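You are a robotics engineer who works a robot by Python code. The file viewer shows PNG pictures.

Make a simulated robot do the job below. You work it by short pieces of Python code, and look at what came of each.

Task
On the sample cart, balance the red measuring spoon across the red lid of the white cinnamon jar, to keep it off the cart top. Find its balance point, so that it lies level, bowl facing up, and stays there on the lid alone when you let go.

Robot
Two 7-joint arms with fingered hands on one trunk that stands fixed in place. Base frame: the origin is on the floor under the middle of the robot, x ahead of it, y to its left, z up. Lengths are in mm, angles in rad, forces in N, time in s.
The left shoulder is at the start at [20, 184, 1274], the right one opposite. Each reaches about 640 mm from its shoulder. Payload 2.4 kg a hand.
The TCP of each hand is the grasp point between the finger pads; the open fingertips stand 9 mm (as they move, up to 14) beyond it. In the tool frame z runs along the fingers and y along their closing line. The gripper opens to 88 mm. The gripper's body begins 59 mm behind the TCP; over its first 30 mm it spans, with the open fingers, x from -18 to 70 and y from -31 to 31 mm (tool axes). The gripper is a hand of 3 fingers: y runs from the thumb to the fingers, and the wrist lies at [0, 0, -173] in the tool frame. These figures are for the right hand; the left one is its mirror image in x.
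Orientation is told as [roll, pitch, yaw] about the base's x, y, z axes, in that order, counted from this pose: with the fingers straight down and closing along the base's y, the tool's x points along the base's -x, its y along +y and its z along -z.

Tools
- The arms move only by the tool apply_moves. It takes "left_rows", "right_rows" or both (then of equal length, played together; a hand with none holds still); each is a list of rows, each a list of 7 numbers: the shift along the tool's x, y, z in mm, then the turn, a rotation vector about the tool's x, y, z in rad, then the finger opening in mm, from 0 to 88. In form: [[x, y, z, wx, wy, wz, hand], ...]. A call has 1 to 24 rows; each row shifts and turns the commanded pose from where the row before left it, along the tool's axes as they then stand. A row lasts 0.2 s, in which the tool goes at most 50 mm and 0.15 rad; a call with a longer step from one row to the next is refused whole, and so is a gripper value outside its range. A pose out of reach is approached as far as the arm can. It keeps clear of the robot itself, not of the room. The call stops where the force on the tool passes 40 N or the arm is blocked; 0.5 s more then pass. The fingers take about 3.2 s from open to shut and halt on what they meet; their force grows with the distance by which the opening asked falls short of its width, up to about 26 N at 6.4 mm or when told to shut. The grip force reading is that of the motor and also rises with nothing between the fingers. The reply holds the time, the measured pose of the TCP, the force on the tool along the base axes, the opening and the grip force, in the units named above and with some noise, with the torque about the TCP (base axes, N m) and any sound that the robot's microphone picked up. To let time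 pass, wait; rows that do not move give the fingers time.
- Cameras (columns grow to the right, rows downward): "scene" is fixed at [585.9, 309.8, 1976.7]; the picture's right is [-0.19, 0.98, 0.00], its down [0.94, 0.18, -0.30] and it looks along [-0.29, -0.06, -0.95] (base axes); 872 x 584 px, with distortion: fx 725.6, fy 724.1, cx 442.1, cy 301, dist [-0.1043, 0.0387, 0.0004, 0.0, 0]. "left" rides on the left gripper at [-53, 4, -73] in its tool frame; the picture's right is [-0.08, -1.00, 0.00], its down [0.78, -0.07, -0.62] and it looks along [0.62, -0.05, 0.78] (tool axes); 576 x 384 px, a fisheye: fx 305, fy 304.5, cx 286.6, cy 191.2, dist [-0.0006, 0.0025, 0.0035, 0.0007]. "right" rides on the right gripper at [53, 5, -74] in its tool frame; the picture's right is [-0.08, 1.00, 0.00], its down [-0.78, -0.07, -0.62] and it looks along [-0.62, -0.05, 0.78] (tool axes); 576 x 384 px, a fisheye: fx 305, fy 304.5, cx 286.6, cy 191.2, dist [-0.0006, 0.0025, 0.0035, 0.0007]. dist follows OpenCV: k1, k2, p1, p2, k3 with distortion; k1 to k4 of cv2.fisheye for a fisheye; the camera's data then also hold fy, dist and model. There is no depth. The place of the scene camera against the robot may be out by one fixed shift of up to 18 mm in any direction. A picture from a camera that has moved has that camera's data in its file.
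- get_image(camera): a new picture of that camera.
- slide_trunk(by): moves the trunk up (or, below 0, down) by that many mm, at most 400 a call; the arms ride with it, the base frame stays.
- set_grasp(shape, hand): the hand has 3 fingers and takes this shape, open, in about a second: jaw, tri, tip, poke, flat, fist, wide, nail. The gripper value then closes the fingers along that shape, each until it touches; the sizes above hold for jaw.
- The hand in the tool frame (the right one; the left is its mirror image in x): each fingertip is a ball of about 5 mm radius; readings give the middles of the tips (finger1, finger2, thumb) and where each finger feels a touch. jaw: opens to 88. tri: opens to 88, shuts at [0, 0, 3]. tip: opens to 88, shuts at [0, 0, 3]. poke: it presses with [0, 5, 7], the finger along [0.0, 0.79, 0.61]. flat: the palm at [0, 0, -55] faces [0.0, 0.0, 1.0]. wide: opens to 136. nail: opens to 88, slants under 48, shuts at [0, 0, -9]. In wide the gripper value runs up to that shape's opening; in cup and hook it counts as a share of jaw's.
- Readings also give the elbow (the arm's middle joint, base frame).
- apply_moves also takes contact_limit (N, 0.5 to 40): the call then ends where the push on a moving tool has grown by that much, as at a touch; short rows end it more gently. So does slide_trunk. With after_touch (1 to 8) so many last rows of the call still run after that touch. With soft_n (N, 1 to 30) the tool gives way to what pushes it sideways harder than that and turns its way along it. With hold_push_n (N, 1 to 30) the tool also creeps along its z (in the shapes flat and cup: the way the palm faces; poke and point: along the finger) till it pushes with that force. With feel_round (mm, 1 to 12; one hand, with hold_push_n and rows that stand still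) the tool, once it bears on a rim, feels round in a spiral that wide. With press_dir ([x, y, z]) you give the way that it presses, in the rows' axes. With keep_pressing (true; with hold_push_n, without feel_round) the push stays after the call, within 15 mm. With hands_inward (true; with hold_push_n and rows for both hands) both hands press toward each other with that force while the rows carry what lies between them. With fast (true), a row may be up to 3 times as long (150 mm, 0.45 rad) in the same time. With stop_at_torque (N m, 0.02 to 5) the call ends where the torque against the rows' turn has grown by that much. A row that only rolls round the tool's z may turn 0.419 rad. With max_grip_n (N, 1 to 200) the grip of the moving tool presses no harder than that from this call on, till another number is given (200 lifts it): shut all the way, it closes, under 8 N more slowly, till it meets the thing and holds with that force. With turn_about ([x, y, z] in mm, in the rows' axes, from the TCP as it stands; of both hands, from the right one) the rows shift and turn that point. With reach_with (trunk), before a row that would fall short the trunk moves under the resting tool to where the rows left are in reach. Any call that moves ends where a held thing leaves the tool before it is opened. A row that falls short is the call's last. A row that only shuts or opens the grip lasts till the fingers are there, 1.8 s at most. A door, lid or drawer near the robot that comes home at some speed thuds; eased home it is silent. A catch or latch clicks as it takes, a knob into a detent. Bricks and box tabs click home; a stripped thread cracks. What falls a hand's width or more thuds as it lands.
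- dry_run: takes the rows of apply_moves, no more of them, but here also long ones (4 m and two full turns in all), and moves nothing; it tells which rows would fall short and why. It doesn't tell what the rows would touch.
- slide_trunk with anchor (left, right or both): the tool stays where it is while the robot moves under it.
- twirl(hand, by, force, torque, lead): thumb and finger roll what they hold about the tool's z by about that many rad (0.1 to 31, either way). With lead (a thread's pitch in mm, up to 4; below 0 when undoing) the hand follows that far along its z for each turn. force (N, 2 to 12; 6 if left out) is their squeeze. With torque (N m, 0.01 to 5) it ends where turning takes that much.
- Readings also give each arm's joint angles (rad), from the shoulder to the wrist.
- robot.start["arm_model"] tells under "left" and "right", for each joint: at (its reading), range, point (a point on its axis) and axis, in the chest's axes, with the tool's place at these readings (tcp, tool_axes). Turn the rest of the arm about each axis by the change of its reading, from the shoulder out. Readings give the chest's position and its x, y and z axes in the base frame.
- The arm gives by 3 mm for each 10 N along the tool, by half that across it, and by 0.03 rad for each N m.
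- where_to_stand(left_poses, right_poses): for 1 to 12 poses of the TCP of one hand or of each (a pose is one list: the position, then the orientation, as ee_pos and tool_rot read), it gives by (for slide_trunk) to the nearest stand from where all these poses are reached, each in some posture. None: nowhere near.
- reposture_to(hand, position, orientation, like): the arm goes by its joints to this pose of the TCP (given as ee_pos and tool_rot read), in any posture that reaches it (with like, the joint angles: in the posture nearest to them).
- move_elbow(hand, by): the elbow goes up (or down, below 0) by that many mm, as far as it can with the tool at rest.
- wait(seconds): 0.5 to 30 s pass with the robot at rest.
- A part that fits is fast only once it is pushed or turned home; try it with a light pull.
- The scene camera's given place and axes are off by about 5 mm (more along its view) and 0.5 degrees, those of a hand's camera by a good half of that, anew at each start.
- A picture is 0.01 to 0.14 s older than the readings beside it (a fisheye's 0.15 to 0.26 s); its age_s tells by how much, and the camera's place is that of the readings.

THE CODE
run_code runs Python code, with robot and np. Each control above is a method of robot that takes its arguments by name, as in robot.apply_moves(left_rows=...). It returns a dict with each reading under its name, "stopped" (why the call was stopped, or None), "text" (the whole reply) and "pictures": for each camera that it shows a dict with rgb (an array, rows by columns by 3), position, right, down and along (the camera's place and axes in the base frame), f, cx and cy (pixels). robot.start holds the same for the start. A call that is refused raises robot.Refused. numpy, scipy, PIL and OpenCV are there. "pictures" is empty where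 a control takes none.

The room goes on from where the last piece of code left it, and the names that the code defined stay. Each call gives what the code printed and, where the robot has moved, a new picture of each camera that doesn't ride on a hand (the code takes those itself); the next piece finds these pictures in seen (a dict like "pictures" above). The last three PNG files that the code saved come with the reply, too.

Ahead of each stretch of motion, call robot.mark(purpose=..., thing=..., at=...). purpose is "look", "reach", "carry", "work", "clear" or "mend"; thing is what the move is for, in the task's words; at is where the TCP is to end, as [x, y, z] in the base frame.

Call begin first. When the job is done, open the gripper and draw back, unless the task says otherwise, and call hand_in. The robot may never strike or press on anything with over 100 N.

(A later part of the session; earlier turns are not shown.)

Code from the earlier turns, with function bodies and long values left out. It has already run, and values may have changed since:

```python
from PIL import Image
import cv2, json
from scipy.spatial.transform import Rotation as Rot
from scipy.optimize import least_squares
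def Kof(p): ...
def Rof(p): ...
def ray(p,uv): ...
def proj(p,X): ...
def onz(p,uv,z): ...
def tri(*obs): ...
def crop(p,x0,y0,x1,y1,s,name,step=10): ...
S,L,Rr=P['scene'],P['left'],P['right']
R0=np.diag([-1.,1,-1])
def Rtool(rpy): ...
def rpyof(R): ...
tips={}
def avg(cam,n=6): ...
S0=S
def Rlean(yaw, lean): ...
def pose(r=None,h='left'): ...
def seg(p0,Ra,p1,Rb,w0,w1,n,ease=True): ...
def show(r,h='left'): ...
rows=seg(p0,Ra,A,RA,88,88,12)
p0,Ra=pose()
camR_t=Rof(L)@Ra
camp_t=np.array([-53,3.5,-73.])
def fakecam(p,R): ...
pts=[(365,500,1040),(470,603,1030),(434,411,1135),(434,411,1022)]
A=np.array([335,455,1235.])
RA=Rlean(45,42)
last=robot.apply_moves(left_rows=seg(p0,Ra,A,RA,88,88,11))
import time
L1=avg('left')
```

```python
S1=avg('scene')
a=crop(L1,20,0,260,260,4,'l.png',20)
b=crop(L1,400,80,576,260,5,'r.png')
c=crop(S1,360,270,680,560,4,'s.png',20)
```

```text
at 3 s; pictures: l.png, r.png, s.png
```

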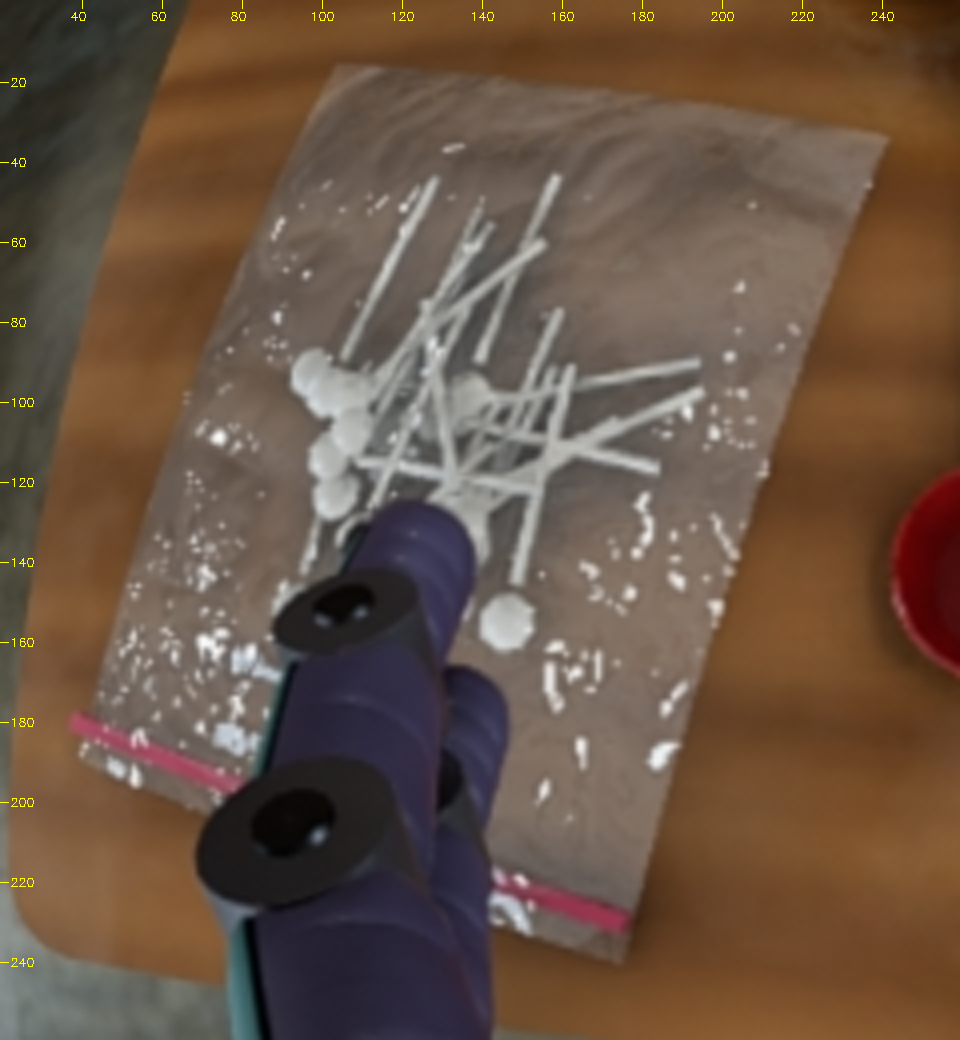

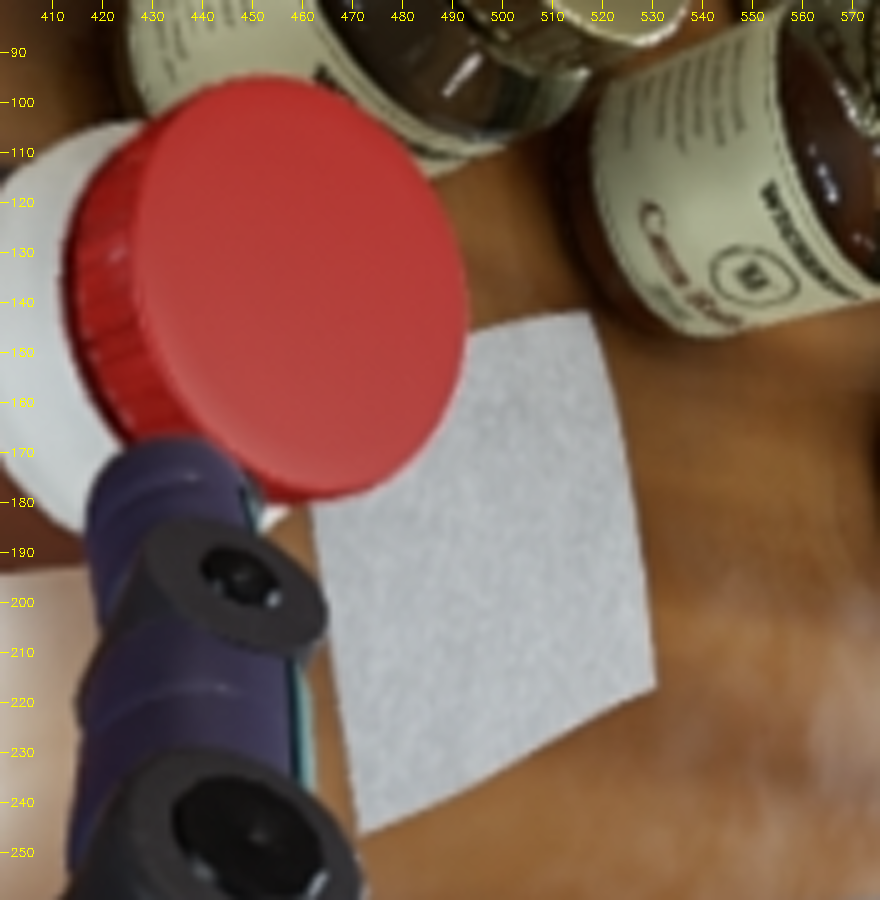

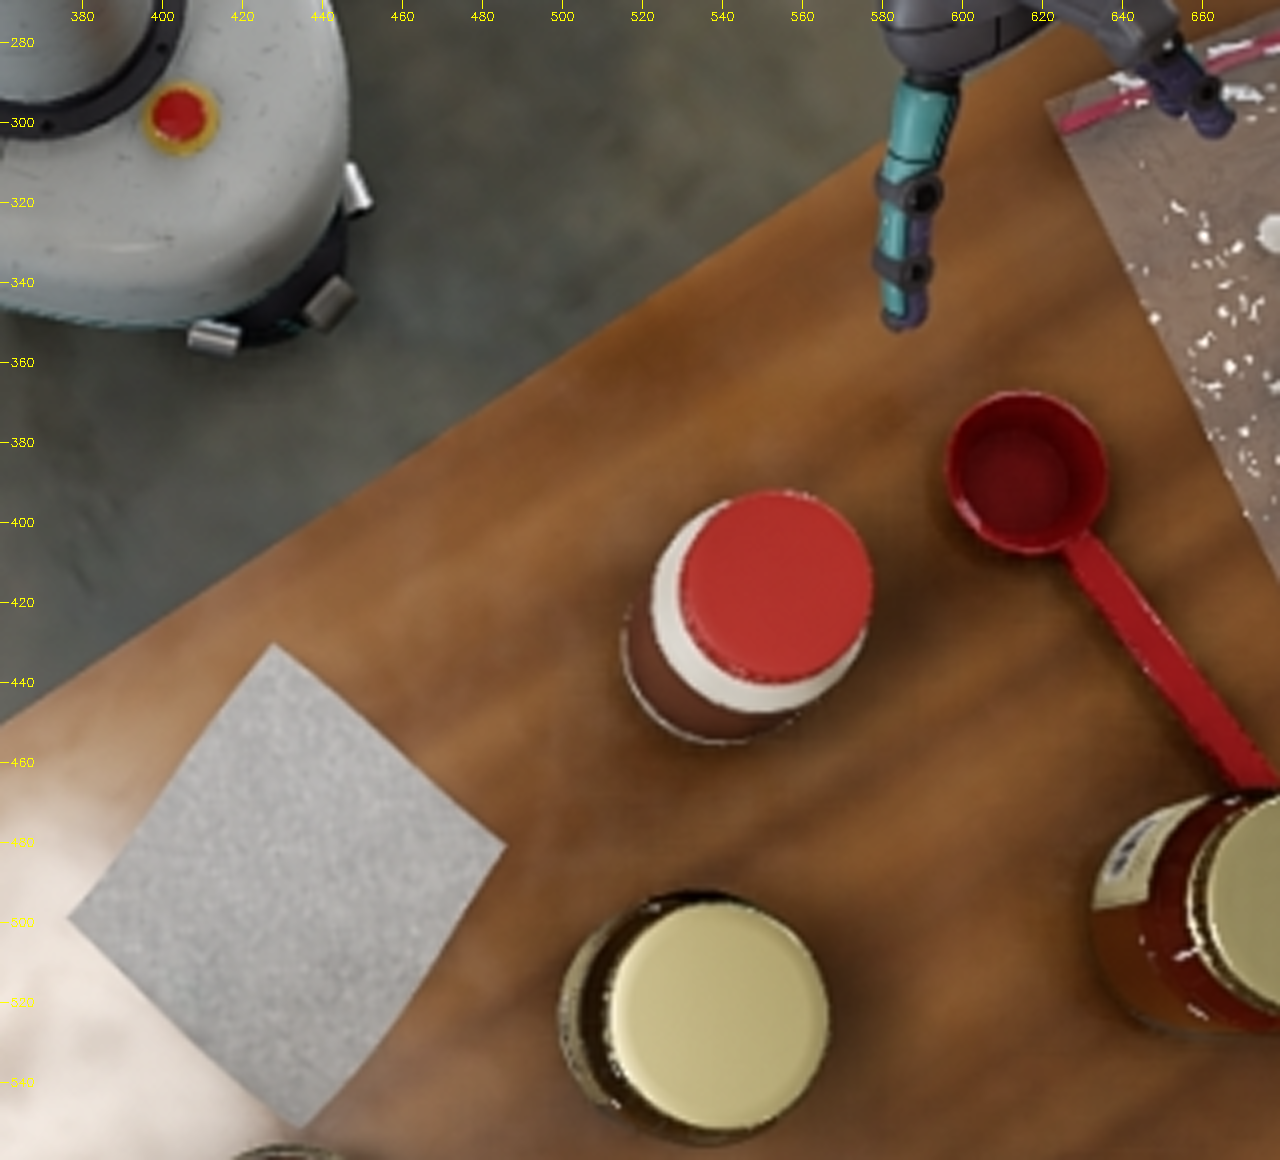

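```python
def corr(p,d):
    q=dict(p); M=Rof(p); U,_,V=np.linalg.svd(M); M=U@V
    q['position']=np.array(p['position'])+M.T@d[:3]; M2=Rot.from_rotvec(d[3:6]).as_matrix()@M
    q['right'],q['down'],q['along']=M2; return q
def tipsof(r,h='left'): return np.array(r[h+'_ee_pos'])+np.array(r[h+'_fingertips'])@Rtool(r[h+'_tool_rot']).T
rA=last
views={'S':(S0,'S'),'L0':(L,'L'),'L1':(L1,'L'),'R0':(Rr,'R')}
feats={
'bagA':{'S':(697,450.5),'L1':(241.7,33.7)},
'bagB':{'S':(818.7,395.8),'L1':(103.3,15.6),'L0':(42,7)},
'bagC':{'S':(620.5,294.8),'L1':(175.3,240.7),'L0':(196.5,42.3)},
'zip1':{'S':(624.8,301.4),'L1':(176.7,230.3),'L0':(192.3,37.5)},
'zip2':{'S':(744.7,253.7),'L1':(37.3,179.7),'L0':(107.5,101.8)},
'head':{'S':(679.2,327.8),'L1':(146.3,154.8),'L0':(142.3,24.2)},
'st1':{'S':(765.5,385.5),'L1':(128.3,43.7)},
'st2':{'S':(743.7,401.3),'L1':(158.7,43)},
'st3':{'S':(687.5,388),'L1':(194.3,90)},
'st4':{'S':(677.3,367),'L1':(184.3,116.5)},
'nap1':{'S':(427.8,430),'L1':(471.3,246.7),'R0':(466.7,106)},
'nap2':{'S':(486.3,481),'L1':(517.3,141.7),'R0':(501.7,134.7)},
'nap3':{'S':(376.2,499),'L1':(531,217)},
'estop':{'S':(404.3,298),'L1':(280.2,326),'L0':(346.3,57)},
}
tA=tipsof(rA)
known=[('S',tips['left'][0],(623,194.5),1.2),('S',tips['left'][2],(513,167.5),1.2),('S',tips['right'][0],(226.5,220),1.5),('S',tips['right'][1],(222,235),1.5),
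('S',tA[2],(585.5,347),1.),('S',tA[0],(662.5,298.5),1.),('L1',tA[0],(124.5,139),3),('L1',tA[1],(135,178),3),('L1',tA[2],(432,181),3)]
for v,X,uv,s in known: print(v,proj(views[v][0],X).round(1),uv)
def BA():
    names=list(feats); vn=list(views)
    X0=np.array([tri(*[(views[v][0],uv) for v,uv in feats[n].items()])[0] for n in names])
    def cams(x):
        d={'S':x[:6],'L':x[6:12],'R':x[12:18]}
        return {v:corr(views[v][0],d[views[v][1]]+x[18+6*i:24+6*i]) for i,v in enumerate(vn)}
    n0=18+6*len(vn)
    def f(x):
        C=cams(x); X=x[n0:].reshape(-1,3); r=[x[:3]/10,x[3:6]/.007,x[6:9]/2,x[9:12]/.004,x[12:15]/2,x[15:18]/.004]
        for i in range(len(vn)): r+= [x[18+6*i:21+6*i]/.3,x[21+6*i:24+6*i]/.001]
        for n,Xi in zip(names,X):
            for v,uv in feats[n].items(): r.append((proj(C[v],Xi)[0]-uv)/.5)
        for v,Xk,uv,s in known: r.append((proj(C[v],Xk)[0]-uv)/s)
        return np.concatenate(r)
    s=least_squares(f,np.r_[np.zeros(n0),X0.ravel()],x_scale='jac')
    print('cost',s.cost,'S',s.x[:6].round(4),'L',s.x[6:12].round(4),'R',s.x[12:18].round(4))
    for n,Xi in zip(names,s.x[n0:].reshape(-1,3)): print(n,Xi.round(1))
    return cams(s.x),s.x
np.set_printoptions(suppress=True)
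C,xb=BA()
for v,X,uv,s in known: print(v,proj(C[v],X).round(1),uv)
print('bowl',tri((C['S'],(616.3,387.5)),(C['L1'],(271.5,142.5))))
print('bottom',tri((C['S'],(613.7,389.7)),(C['L1'],(271.7,146))))
print('lid',tri((C['S'],(554.5,415)),(C['L1'],(461,135.5))))
```

```text
S [[622.5 190.4]] (623, 194.5)
S [[513.1 160.9]] (513, 167.5)
S [[224.2 214.8]] (226.5, 220)
S [[220.5 230.3]] (222, 235)
S [[583.6 341.6]] (585.5, 347)
S [[660.9 295.2]] (662.5, 298.5)
L1 [[131.9 139.4]] (124.5, 139)
L1 [[144.4 179.6]] (135, 178)
L1 [[430.8 183.8]] (432, 181)
cost 1076.0547584551673 S [ 4.1668 -4.5436  5.2151  0.0005  0.0055  0.0029] L [ 1.186   0.2737  5.7019  0.0008  0.004  -0.0017] R [ -6.1274  12.5883 -22.6915   0.0097  -0.0219  -0.0309]
bagA [ 425.8  614.3 1029.6]
bagB [ 321.9  772.5 1028.5]
bagC [ 235.1  487.5 1032.5]
zip1 [ 242.   494.9 1028.7]
zip2 [ 139.7  653.4 1034.8]
head [ 266.8  572.3 1034.2]
st1 [ 324.1  695.2 1037.4]
st2 [ 350.5  668.4 1034.9]
st3 [ 346.3  592.8 1031.7]
st4 [ 321.2  575.5 1034.4]
nap1 [ 466.4  274.3 1050.3]
nap2 [ 523.4  347.5 1111. ]
nap3 [ 564.9  220.5 1031.7]
estop [ 65.8 105.4 258.6]
S [[623.8 194.6]] (623, 194.5)
S [[513.5 164.7]] (513, 167.5)
S [[222.8 218. ]] (226.5, 220)
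S [[219.1 233.7]] (222, 235)
S [[584.6 346.2]] (585.5, 347)
S [[662.9 299.6]] (662.5, 298.5)
L1 [[121.1 135.3]] (124.5, 139)
L1 [[135.1 177.8]] (135, 178)
L1 [[437.2 181.4]] (432, 181)
bowl (array([ 367.1,  495.5, 1046.9]), [0.7, 0.7])
bottom (array([ 367.2,  495.3, 1031.9]), [0.8, 0.8])
lid (array([ 439.1,  407.9, 1169.1]), [0.4, 0.4])
at 3 s; pictures: none, as the robot has not moved
```

```python
feats['nap2']={'S':(486.3,481),'R0':(501.7,134.7)}
feats['nap4']={'S':(434.7,552),'L1':(517.3,141.7)}
C,xb=BA()
for v,X,uv,s in known: print(v,proj(C[v],X).round(1),uv)
print('bowl',tri((C['S'],(616.3,387.5)),(C['L1'],(271.5,142.5))))
print('bottom',tri((C['S'],(613.7,389.7)),(C['L1'],(271.7,146))))
print('lid',tri((C['S'],(554.5,415)),(C['L1'],(461,135.5))))
crop(L1,230,10,320,180,7,'l.png'); crop(S1,505,380,595,465,11,'s.png');
```

```text
cost 15.25466718269303 S [ 5.8582 -5.3748  0.0466  0.0008  0.0094  0.0016] L [ 1.2577  0.2192  2.2999  0.0012  0.0001 -0.0022] R [-0.5182 -0.8633  0.0351 -0.0013  0.0005  0.0016]
bagA [ 427.   612.8 1033.1]
bagB [ 323.2  770.5 1031.5]
bagC [ 236.5  486.3 1036. ]
zip1 [ 243.4  493.6 1032.5]
zip2 [ 141.5  651.6 1038.3]
head [ 268.5  570.2 1039.4]
st1 [ 325.5  693.2 1041.1]
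st2 [ 351.8  666.5 1038.7]
st3 [ 347.5  591.1 1035.6]
st4 [ 322.5  573.9 1038.6]
nap1 [ 467.5  264.8 1033.3]
nap2 [ 516.9  350.8 1034.6]
nap3 [ 566.4  218.4 1035.8]
estop [ 65.8  99.4 254.2]
nap4 [ 615.1  304.2 1035.7]
S [[623.3 195.9]] (623, 194.5)
S [[513.7 166.3]] (513, 167.5)
S [[225.7 219.6]] (226.5, 220)
S [[222.  235.2]] (222, 235)
S [[585.1 346.3]] (585.5, 347)
S [[663.  299.9]] (662.5, 298.5)
L1 [[124.5 137.8]] (124.5, 139)
L1 [[137.9 178.8]] (135, 178)
L1 [[430.6 182.1]] (432, 181)
bowl (array([ 368.2,  494.3, 1049.5]), [0.3, 0.3])
bottom (array([ 368.4,  494.1, 1034.5]), [0.4, 0.4])
lid (array([ 440.2,  406.8, 1172.1]), [0.2, 0.2])
at 3 s; pictures: l.png, s.png
```

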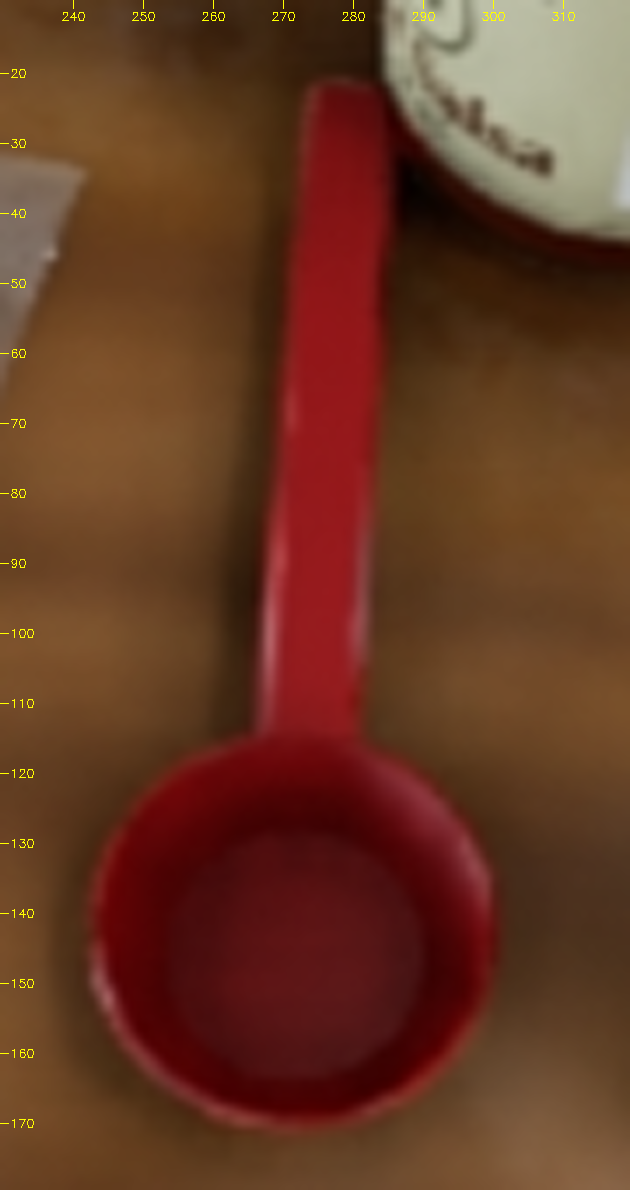

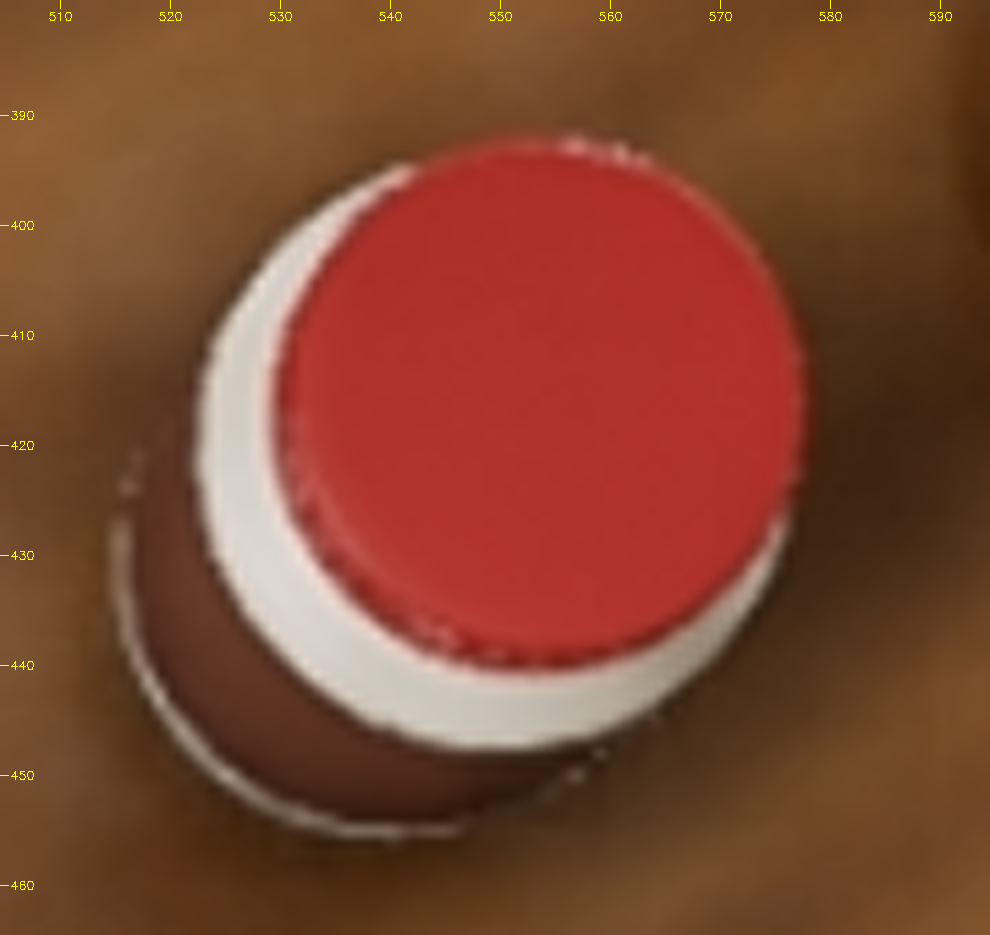

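```python
from scipy.ndimage import map_coordinates
def px(x0,y0,s,pts): return [((x/s)+x0-.5,(y/s)+y0-.5) for x,y in pts]
def fitcircle(obs,x0):
    def f(x):
        return np.array([np.linalg.norm(onz(p,uv,x[2])[:2]-x[:2])-x[3] for p,uvs in obs for uv in uvs])
    s=least_squares(f,x0); return s.x.round(1),np.abs(s.fun).max().round(2)
lidL=px(400,80,5,[(262,74),(340,94),(410,157),(456,240),(468,320),(445,405),(385,472),(310,488),(165,378),(135,280),(140,170),(185,103)])
lidS=px(505,380,11,[(530,135),(680,175),(770,265),(807,390),(770,540),(670,625),(540,650),(400,598),(320,500),(296,390),(330,260),(420,170)])
print('lid',fitcircle([(C['L1'],lidL),(C['S'],lidS)],[440,407,1172,26]))
rimL=px(230,10,7,[(88,930),(115,830),(180,765),(420,770),(475,840),(497,935),(465,1045),(390,1113),(295,1133),(195,1108),(120,1040)])
rimS=px(580,350,7,[(250,121),(345,157),(400,265),(385,335),(265,411),(165,365),(113,260),(150,165)])
print('rim',fitcircle([(C['L1'],rimL),(C['S'],rimS)],[368,494,1050,26]))
print('floor',[onz(C['L1'],uv,1034.5).round(1) for uv in px(230,10,7,[(163,955),(425,955),(295,828),(295,1080)])])
for z in [1035,1042,1050]:
    print(z,'end',onz(C['L1'],(279,21),z).round(1),'root',onz(C['L1'],(273.6,114),z).round(1))
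# handle centre line by z in both views
B=np.array([368.2,494.3]); e=onz(C['L1'],(279,21),1048)[:2]-B; u=e/np.linalg.norm(e); n=np.array([-u[1],u[0]]); print('dir',np.degrees(np.arctan2(u[1],u[0])),np.linalg.norm(e))
def prof(p,img,a,z):
    t=np.arange(-14,14.01,.1); out=[]
    im=img.astype(float); red=im[...,1]/(im.sum(2)+1)
    for da in np.arange(-4,4.1,1):
        X=np.c_[B+u*(a+da)+t[:,None]*n,np.full(len(t),z)]; uv=proj(p,X)
        out.append(map_coordinates(im[...,0]-1.75*im[...,1],[uv[:,1],uv[:,0]],order=1))
    v=np.mean(out,0); th=(v.max()+np.median(np.r_[v[:30],v[-30:]]))/2; i=np.where(v>th)[0]
    return (t[i[0]]+t[i[-1]])/2,t[i[-1]]-t[i[0]]
for a in [34,45,60,75,90,105,113]:
    d=[prof(C['S'],S1['rgb'],a,z)[0]-prof(C['L1'],L1['rgb'],a,z)[0] for z in (1040,1050)]
    print(a,'z',round(1040-10*d[0]/(d[1]-d[0]),1),np.round(prof(C['S'],S1['rgb'],a,1045),1),np.round(prof(C['L1'],L1['rgb'],a,1045),1))
```

```text
lid (array([ 440.5,  407. , 1172.7,   26. ]), np.float64(0.51))
rim (array([ 368.2,  494.1, 1051.2,   26.9]), np.float64(0.63))
floor [array([ 354.6,  505.8, 1034.5]), array([ 382. ,  482. , 1034.5]), array([ 380.3,  507.6, 1034.5]), array([ 356.8,  480.5, 1034.5])]
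1035 end [ 468.3  598.3 1035. ] root [ 390.9  517.  1035. ]
1042 end [ 464.8  594.7 1042. ] root [ 389.4  515.4 1042. ]
1050 end [ 460.9  590.6 1050. ] root [ 387.6  513.5 1050. ]
dir 46.07539990426346 135.07385078954994
34 z 1048.2 [-0.4 14.2] [-1.3 12.6]
45 z 1045.6 [-0.5 14.2] [-0.7 11. ]
60 z 1041.2 [-1.2 12.6] [-0.3 13.3]
75 z 1046.6 [-0.3 12.8] [-0.8 13.9]
90 z 1046.2 [-0.6 14. ] [-1.  13.9]
105 z 1046.0 [-0.6 14. ] [-0.8 13.5]
113 z 1046.6 [-0.6 13.9] [-1.2 13.3]
at 3 s; pictures: none, as the robot has not moved
```

```python
W=np.r_[B+u*12+n*55,1135.]; RW=Rlean(46,40)
print(proj(fakecam(W,RW),[(368,494,1050),(462,592,1046)]))
p0,Ra=pose(); rows=seg(p0,Ra,W,RW,88,88,6)
print(robot.dry_run(left_rows=rows)['text'])
robot.mark(purpose='reach',thing='red measuring spoon',at=W.tolist())
last=robot.apply_moves(left_rows=rows); show(last); rW=last
time.sleep(0.4); robot.get_image(camera='left')
L2=avg('left')
Image.fromarray(L2['rgb']).resize((1152,768),Image.LANCZOS).save('l.png')
crop(L2,290,0,440,260,5,'r.png');
```

```text
[[368.05012055 215.39605988]
 [367.88777417  19.18159542]]
every row is in reach
left fingertips at the last pose, as now bent (base frame): [[307.0, 581.0, 1138.0], [298.0, 573.0, 1128.0], [373.0, 508.0, 1133.0]]
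stopped None t 4.5
  left_ee_pos [335.8, 541.7, 1134.7]
  left_tool_rot [0.01, -0.699, 0.793]
  left_wrist_force [0.3, 0.5, 0.3]
  left_torque [0.0, 0.02, -0.03]
  left_width 87.9
  left_finger_force 0.1
  left_shape jaw
  left_fingertips [[-8.2, 49.4, 3.2], [7.7, 48.1, 3.5], [0.8, -49.9, 2.9]]
  left_joint angles [2.503, 0.6, -0.656, 1.555, 0.754, -0.056, 0.77]
  left_elbow [147.9, 331.1, 1412.7]
  left joints allow a turn about the tool's z of [5.76, -2.793]
  chest position [0.5, -0.1, 1273.4]
at 4 s; pictures: scene, l.png, r.png
```

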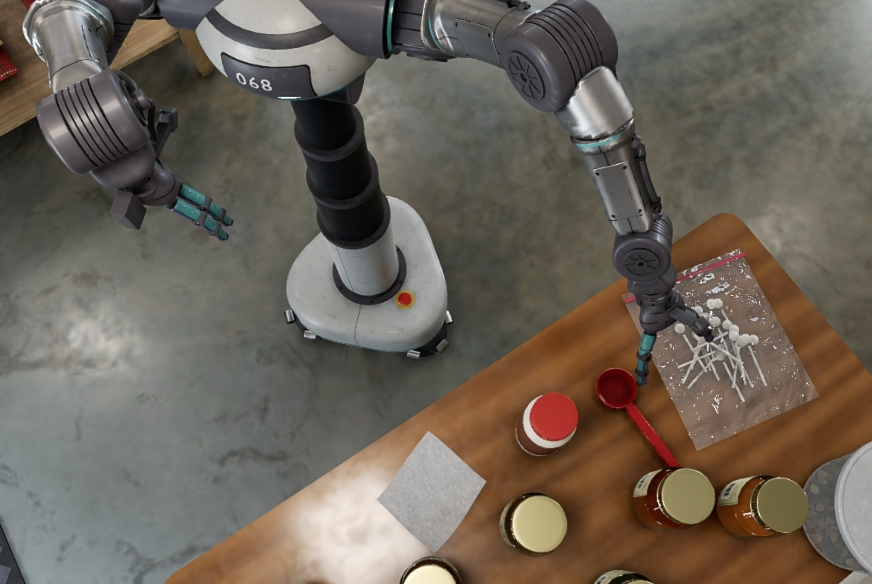

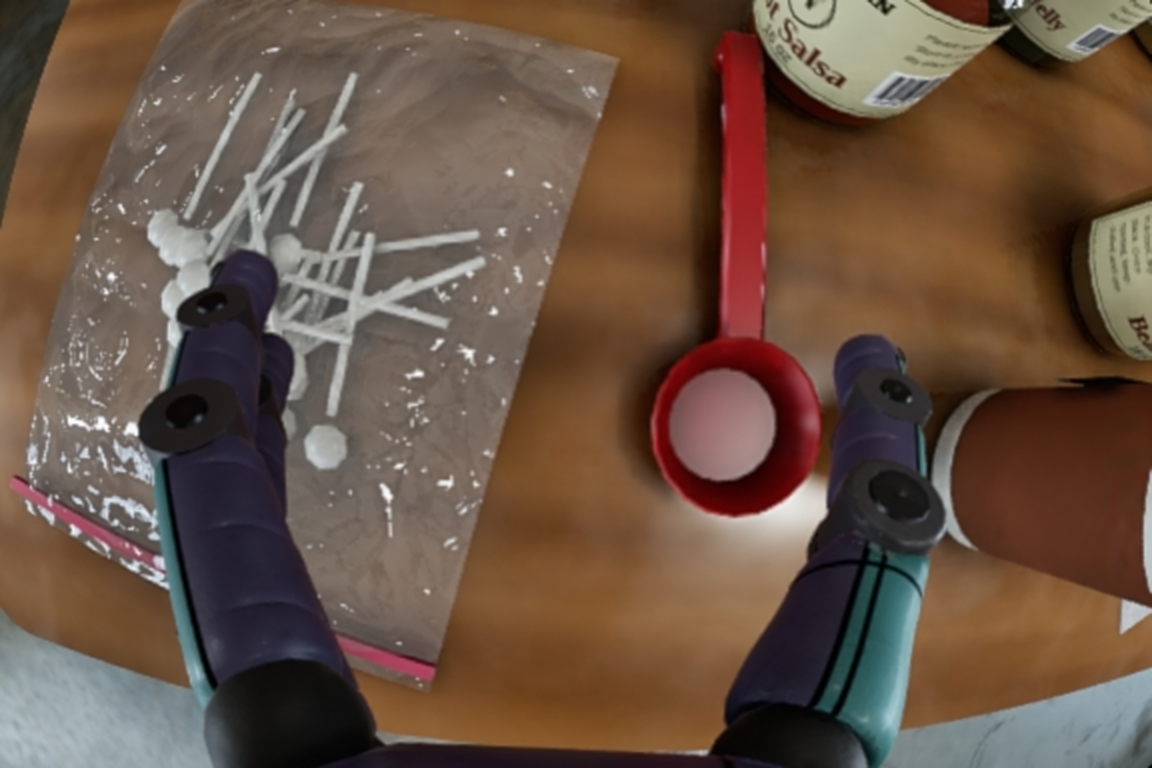

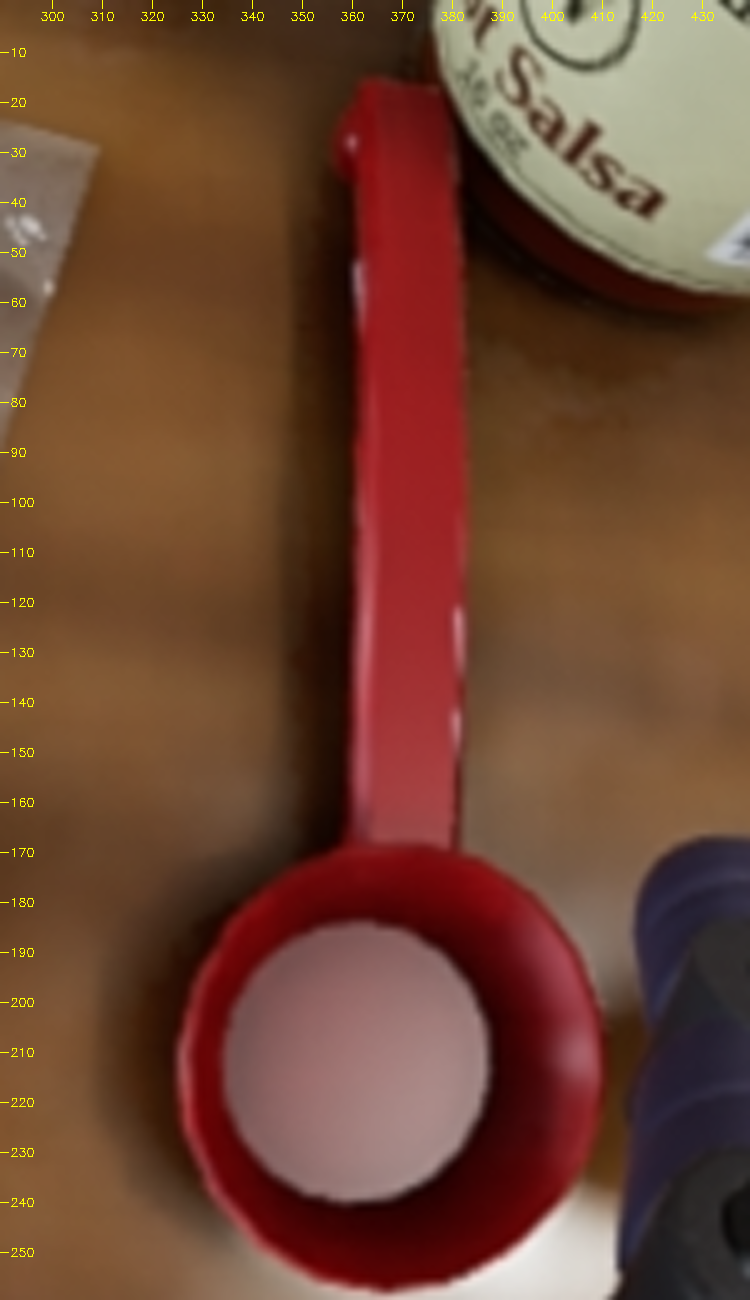

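```python
L2=avg('left',16); S2=avg('scene',16)
q=dict(L2); q['rgb']=(255*(L2['rgb']/255.)**.65).astype(np.uint8)
crop(q,340,5,400,75,14,'r.png',5); crop(q,315,140,420,265,9,'s.png',5); crop(L2,0,0,320,360,3,'l.png',20);
```

```text
at 4 s; pictures: r.png, s.png, l.png
```

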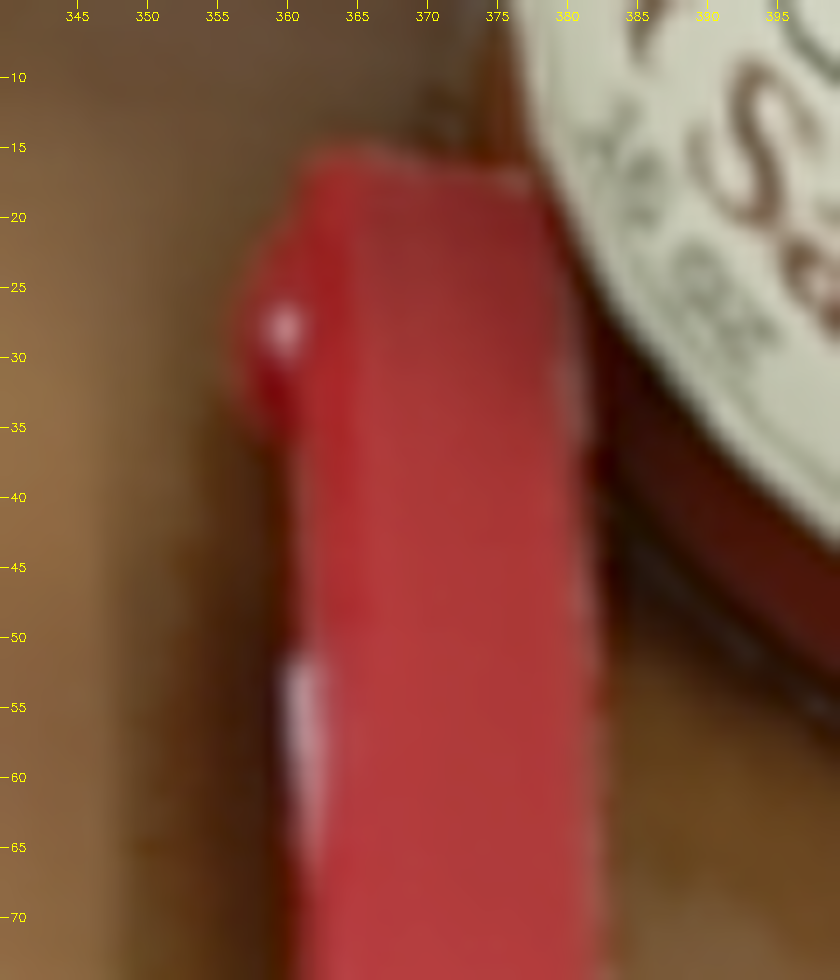

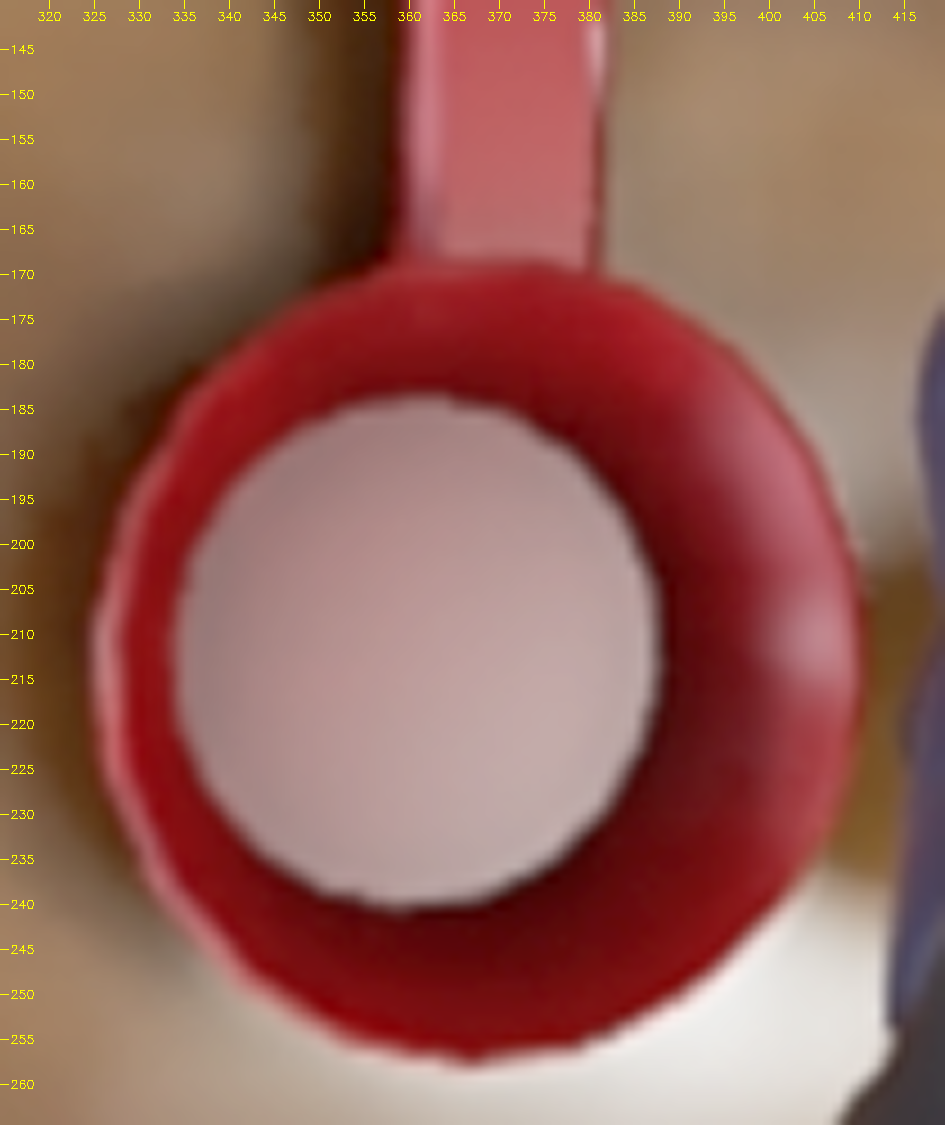

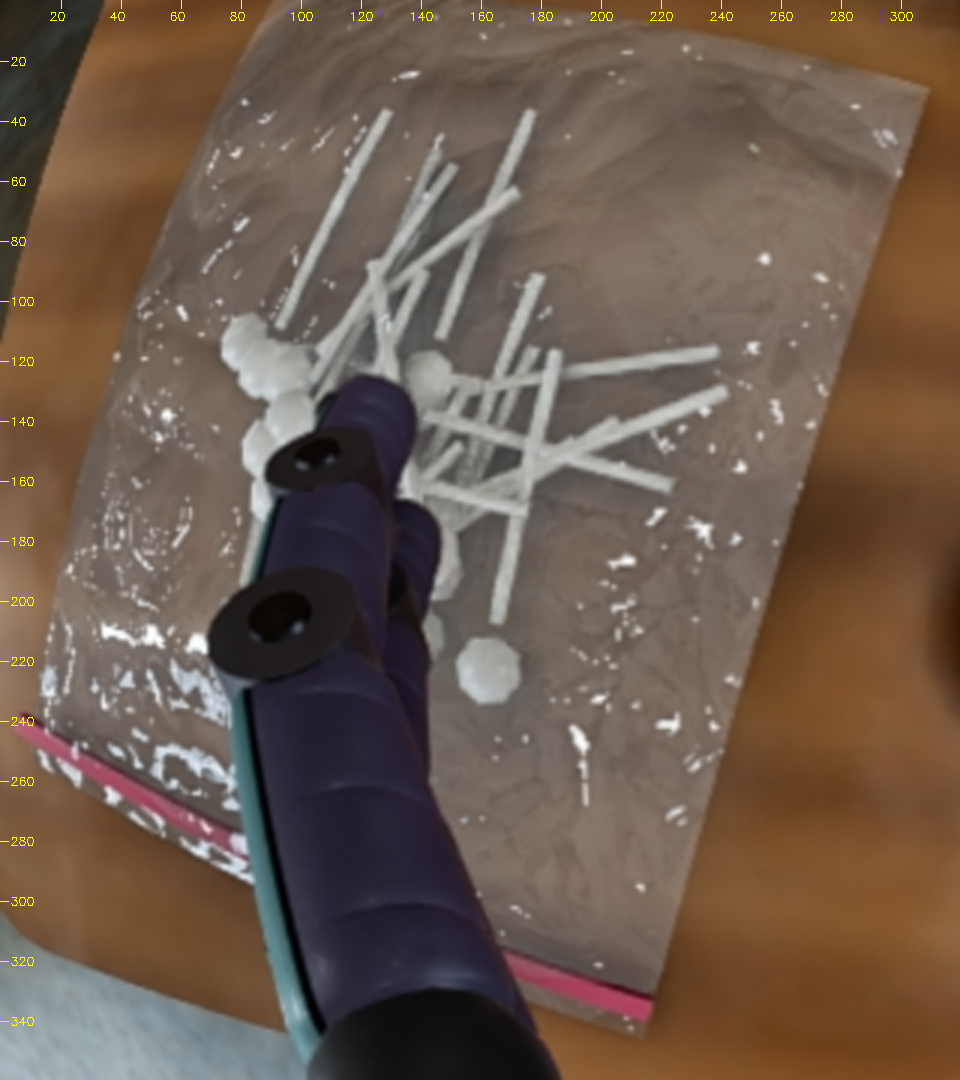

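```python
views['L2']=(L2,'L')
for k,uv in dict(bagA=(930,88),bagC=(645,1037),zip1=(653,1008),zip2=(17,722),head=(488,671),st1=(388,110),st2=(531,110),st3=(719,352),st4=(674,487)).items():
    feats[k]['L2']=px(0,0,3,[uv])[0]
C,xb=BA()
rim2=px(315,140,9,[(92,650),(120,510),(185,400),(300,305),(610,277),(735,350),(820,465),(866,630),(825,860),(700,995),(580,1050),(470,1067),(330,1035),(215,955),(125,810)])
fl2=px(315,140,9,[(173,650),(205,520),(290,430),(430,393),(570,450),(640,550),(662,650),(625,790),(530,880),(400,910),(270,860),(195,760)])
flL=px(230,10,7,[(163,955),(425,955),(295,828),(295,1080)])
print('lid',fitcircle([(C['L1'],lidL),(C['S'],lidS)],[440,407,1172,26]))
rim,_=fitcircle([(C['L1'],rimL),(C['S'],rimS),(C['L2'],rim2)],[368,494,1050,26]); print('rim',rim,_)
print('floor',fitcircle([(C['L1'],flL),(C['L2'],fl2)],[368,494,1035,18]))
B=rim[:2]
def an(X): d=X[:2]-B; return np.round([d@u,d@n,X[2]],1)
print('end',an(tri((C['L1'],(279.2,21)),(C['L2'],(372,16.3)))[0]))
for a in [34,45,60,75,90,105,113]:
    d=[prof(C['S'],S2['rgb'],a,z)[0]-prof(C['L2'],L2['rgb'],a,z)[0] for z in (1040,1050)]
    print(a,'z',round(1040-10*d[0]/(d[1]-d[0]),1),np.round(prof(C['S'],S2['rgb'],a,1047),1),np.round(prof(C['L1'],L1['rgb'],a,1047),1),np.round(prof(C['L2'],L2['rgb'],a,1047),1))
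for nm,uv in dict(side_lo=(359.3,150),side_hi=(363.3,150),far=(381.6,150),lo2=(360.7,42),hi2=(365.3,42),far2=(381.7,42),foot=(355.8,29),foottop=(360,20),footbot=(360,36.5),wall_o=(324.8,212),wall_i=(328,212)).items():
    print(nm,[an(onz(C['L2'],uv,z)) for z in (1033,1044,1051)])
print(an(C['L2']['position']),an(C['L1']['position']))
```

```text
cost 33.4336466673455 S [ 5.0637 -4.445   1.3485 -0.0006  0.0081  0.0021] L [ 1.8526  0.2069  2.5055  0.0012  0.0015 -0.0002] R [-0.2917 -1.0371 -0.1827 -0.0017 -0.0001  0.0017]
bagA [ 426.3  611.6 1034.4]
bagB [ 322.8  769.9 1033. ]
bagC [ 234.9  487.1 1033.1]
zip1 [ 244.2  492.7 1038.2]
zip2 [ 142.1  651.1 1041.3]
head [ 268.1  570.  1041.1]
st1 [ 325.5  692.2 1043. ]
st2 [ 351.4  665.9 1040.1]
st3 [ 347.3  589.7 1038.6]
st4 [ 322.3  573.1 1040.8]
nap1 [ 466.9  265.3 1033.5]
nap2 [ 516.1  351.  1035.1]
nap3 [ 565.6  219.  1035.7]
estop [ 64.7 101.1 256. ]
nap4 [ 614.2  304.6 1035.7]
lid (array([ 440.1,  407.1, 1173.1,   25.9]), np.float64(0.63))
rim [ 367.7  493.9 1052.3   26.8] 0.71
floor (array([ 367.5,  494.1, 1035.8,   18.2]), np.float64(0.67))
end [ 129.1   -0.  1056. ]
34 z 1045.7 [-0.6 14.3] [-1.1 12.5] [ 0.3 15.9]
45 z 1045.5 [-0.7 14.3] [-0.5 10.9] [ 0.3 14.2]
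60 z 1046.2 [-1.3 12.4] [-0.1 13.1] [-0.4 14.4]
75 z 1047.7 [-0.4 12.6] [-0.5 13.8] [-0.8 14.9]
90 z 1047.3 [-0.7 14. ] [-0.8 13.7] [-0.9 14.3]
105 z 1048.2 [-0.7 13.8] [-0.6 13.4] [-1.6 13.3]
113 z 1047.6 [-0.7 13.7] [-0.9 13.1] [-1.1 13.6]
side_lo [array([  39.9,    2.8, 1033. ]), array([  37.9,    6. , 1044. ]), array([  36.6,    8. , 1051. ])]
side_hi [array([  40.2,    0.1, 1033. ]), array([  38.1,    3.4, 1044. ]), array([  36.8,    5.5, 1051. ])]
far [array([  41.4,  -12.7, 1033. ]), array([  39.2,   -8.7, 1044. ]), array([  37.9,   -6.1, 1051. ])]
lo2 [array([ 120. ,    1.9, 1033. ]), array([ 113.3,    5.1, 1044. ]), array([ 109.1,    7.1, 1051. ])]
hi2 [array([ 120.6,   -1.6, 1033. ]), array([ 113.9,    1.8, 1044. ]), array([ 109.6,    4. , 1051. ])]
far2 [array([ 123. ,  -14.3, 1033. ]), array([ 116.2,  -10.1, 1044. ]), array([ 111.8,   -7.5, 1051. ])]
foot [array([ 130.9,    5.3, 1033. ]), array([ 123.6,    8.3, 1044. ]), array([ 118.9,   10.2, 1051. ])]
foottop [array([ 139.8,    1.8, 1033. ]), array([ 132.,    5., 1044.]), array([ 127. ,    7.1, 1051. ])]
footbot [array([ 124.7,    2.3, 1033. ]), array([ 117.8,    5.5, 1044. ]), array([ 113.4,    7.5, 1051. ])]
wall_o [array([  -1.3,   23.6, 1033. ]), array([  -1. ,   25.6, 1044. ]), array([  -0.8,   26.8, 1051. ])]
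wall_i [array([  -1.2,   21.6, 1033. ]), array([  -0.9,   23.6, 1044. ]), array([  -0.7,   24.9, 1051. ])]
[   4.6   56.9 1222.9] [ -60.5   -1.6 1324.3]
at 4 s; pictures: none, as the robot has not moved
```

```python
t0=time.time()
r=robot.get_image(camera='left'); print([k for k in r], time.time()-t0); print(r['text'])
print('salsa',[an(onz(C['S'],(688,495.5),z)) for z in (1150,1170,1190)], an(onz(C['L2'],(420,61.5),1034)))
G=np.r_[B,1048.5]; RG=Rlean(46,13)
H=G+np.array([0,0,42.])
p0,Ra=pose(); rows=seg(p0,Ra,H,RG,88,74,6)
print(robot.dry_run(left_rows=rows+seg(H,RG,G,RG,74,74,3)+seg(G,RG,G+[-10,-5,170],RG,74,74,5)+seg(G+[-10,-5,170],RG,[402,367,1200],RG,74,74,5))['text'])
```

```text
['stopped', 'text', 'taken', 'pictures'] 0.7390735149383545
taken
salsa [array([ 145.4,  -39.4, 1150. ]), array([ 142.4,  -45.2, 1170. ]), array([ 139.3,  -50.9, 1190. ])] [ 111.9  -44.2 1034. ]
every row is in reach
left fingertips at the last pose, as now bent (base frame): [[373.0, 407.0, 1200.0], [362.0, 396.0, 1196.0], [438.0, 333.0, 1199.0]]
at 4 s; pictures: scene
```

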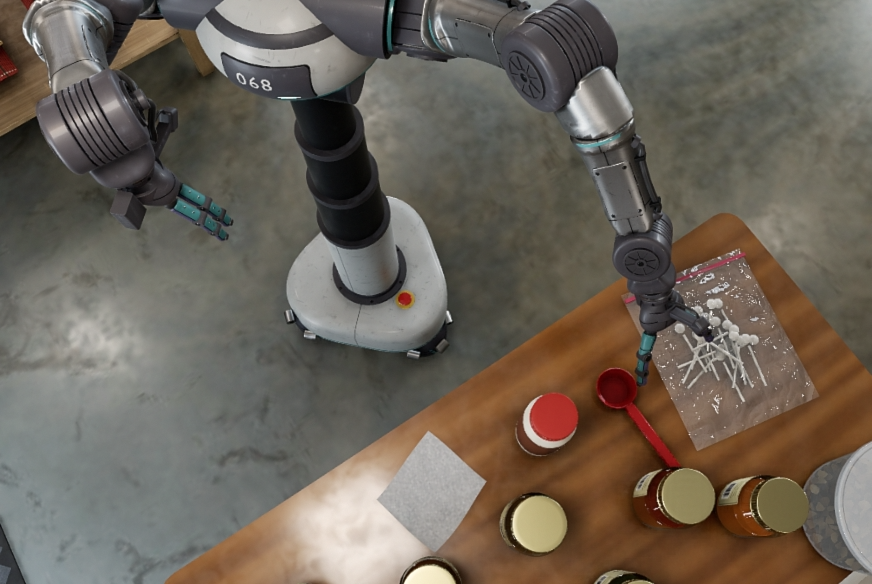

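```python
H=G+np.array([0,0,30.])
robot.mark(purpose='reach',thing='red measuring spoon',at=G.tolist())
p0,Ra=pose(); last=robot.apply_moves(left_rows=seg(p0,Ra,H,RG,88,72,7),contact_limit=None) if False else robot.apply_moves(left_rows=seg(p0,Ra,H,RG,88,72,7)); show(last); rH=last
time.sleep(0.4)
L3=avg('left',4); dL=xb[6:12]; C3=corr(L3,dL)
def circ(c,r,k=48): t=np.linspace(0,2*np.pi,k,endpoint=False); return np.array(c)+np.c_[r*np.cos(t),r*np.sin(t),0*t]
def overlay(p,sets,name,s=2,box=None):
    x0,y0,x1,y1=box or (0,0,p['rgb'].shape[1],p['rgb'].shape[0])
    im=cv2.resize(p['rgb'][y0:y1,x0:x1],None,fx=s,fy=s,interpolation=cv2.INTER_CUBIC).copy()
    for X in sets:
        for x,y in proj(p,X): cv2.circle(im,(int((x-x0+.5)*s),int((y-y0+.5)*s)),1,(0,255,0),-1)
    Image.fromarray(im).save(name)
overlay(C3,[circ([*B,1052.3],26.8),circ([*B,1035.8],18.2),tipsof(last)],'l.png')
```

```text
stopped None t 6.5
  left_ee_pos [369.1, 493.7, 1079.4]
  left_tool_rot [-0.006, -0.227, 0.801]
  left_wrist_force [-0.9, 0.4, -0.4]
  left_torque [0.01, 0.01, 0.0]
  left_width 69.4
  left_finger_force 0.0
  left_shape jaw
  left_fingertips [[-8.2, 40.6, 3.3], [7.9, 41.1, 2.6], [0.1, -41.5, 1.0]]
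  left_joint angles [1.957, 0.419, -0.768, 1.019, 0.73, -0.85, 1.295]
  left_elbow [225.0, 298.3, 1334.5]
  left joints allow a turn about the tool's z of [5.061, -1.745]
  chest position [0.3, 0.1, 1273.4]
at 6 s; pictures: scene, l.png
```

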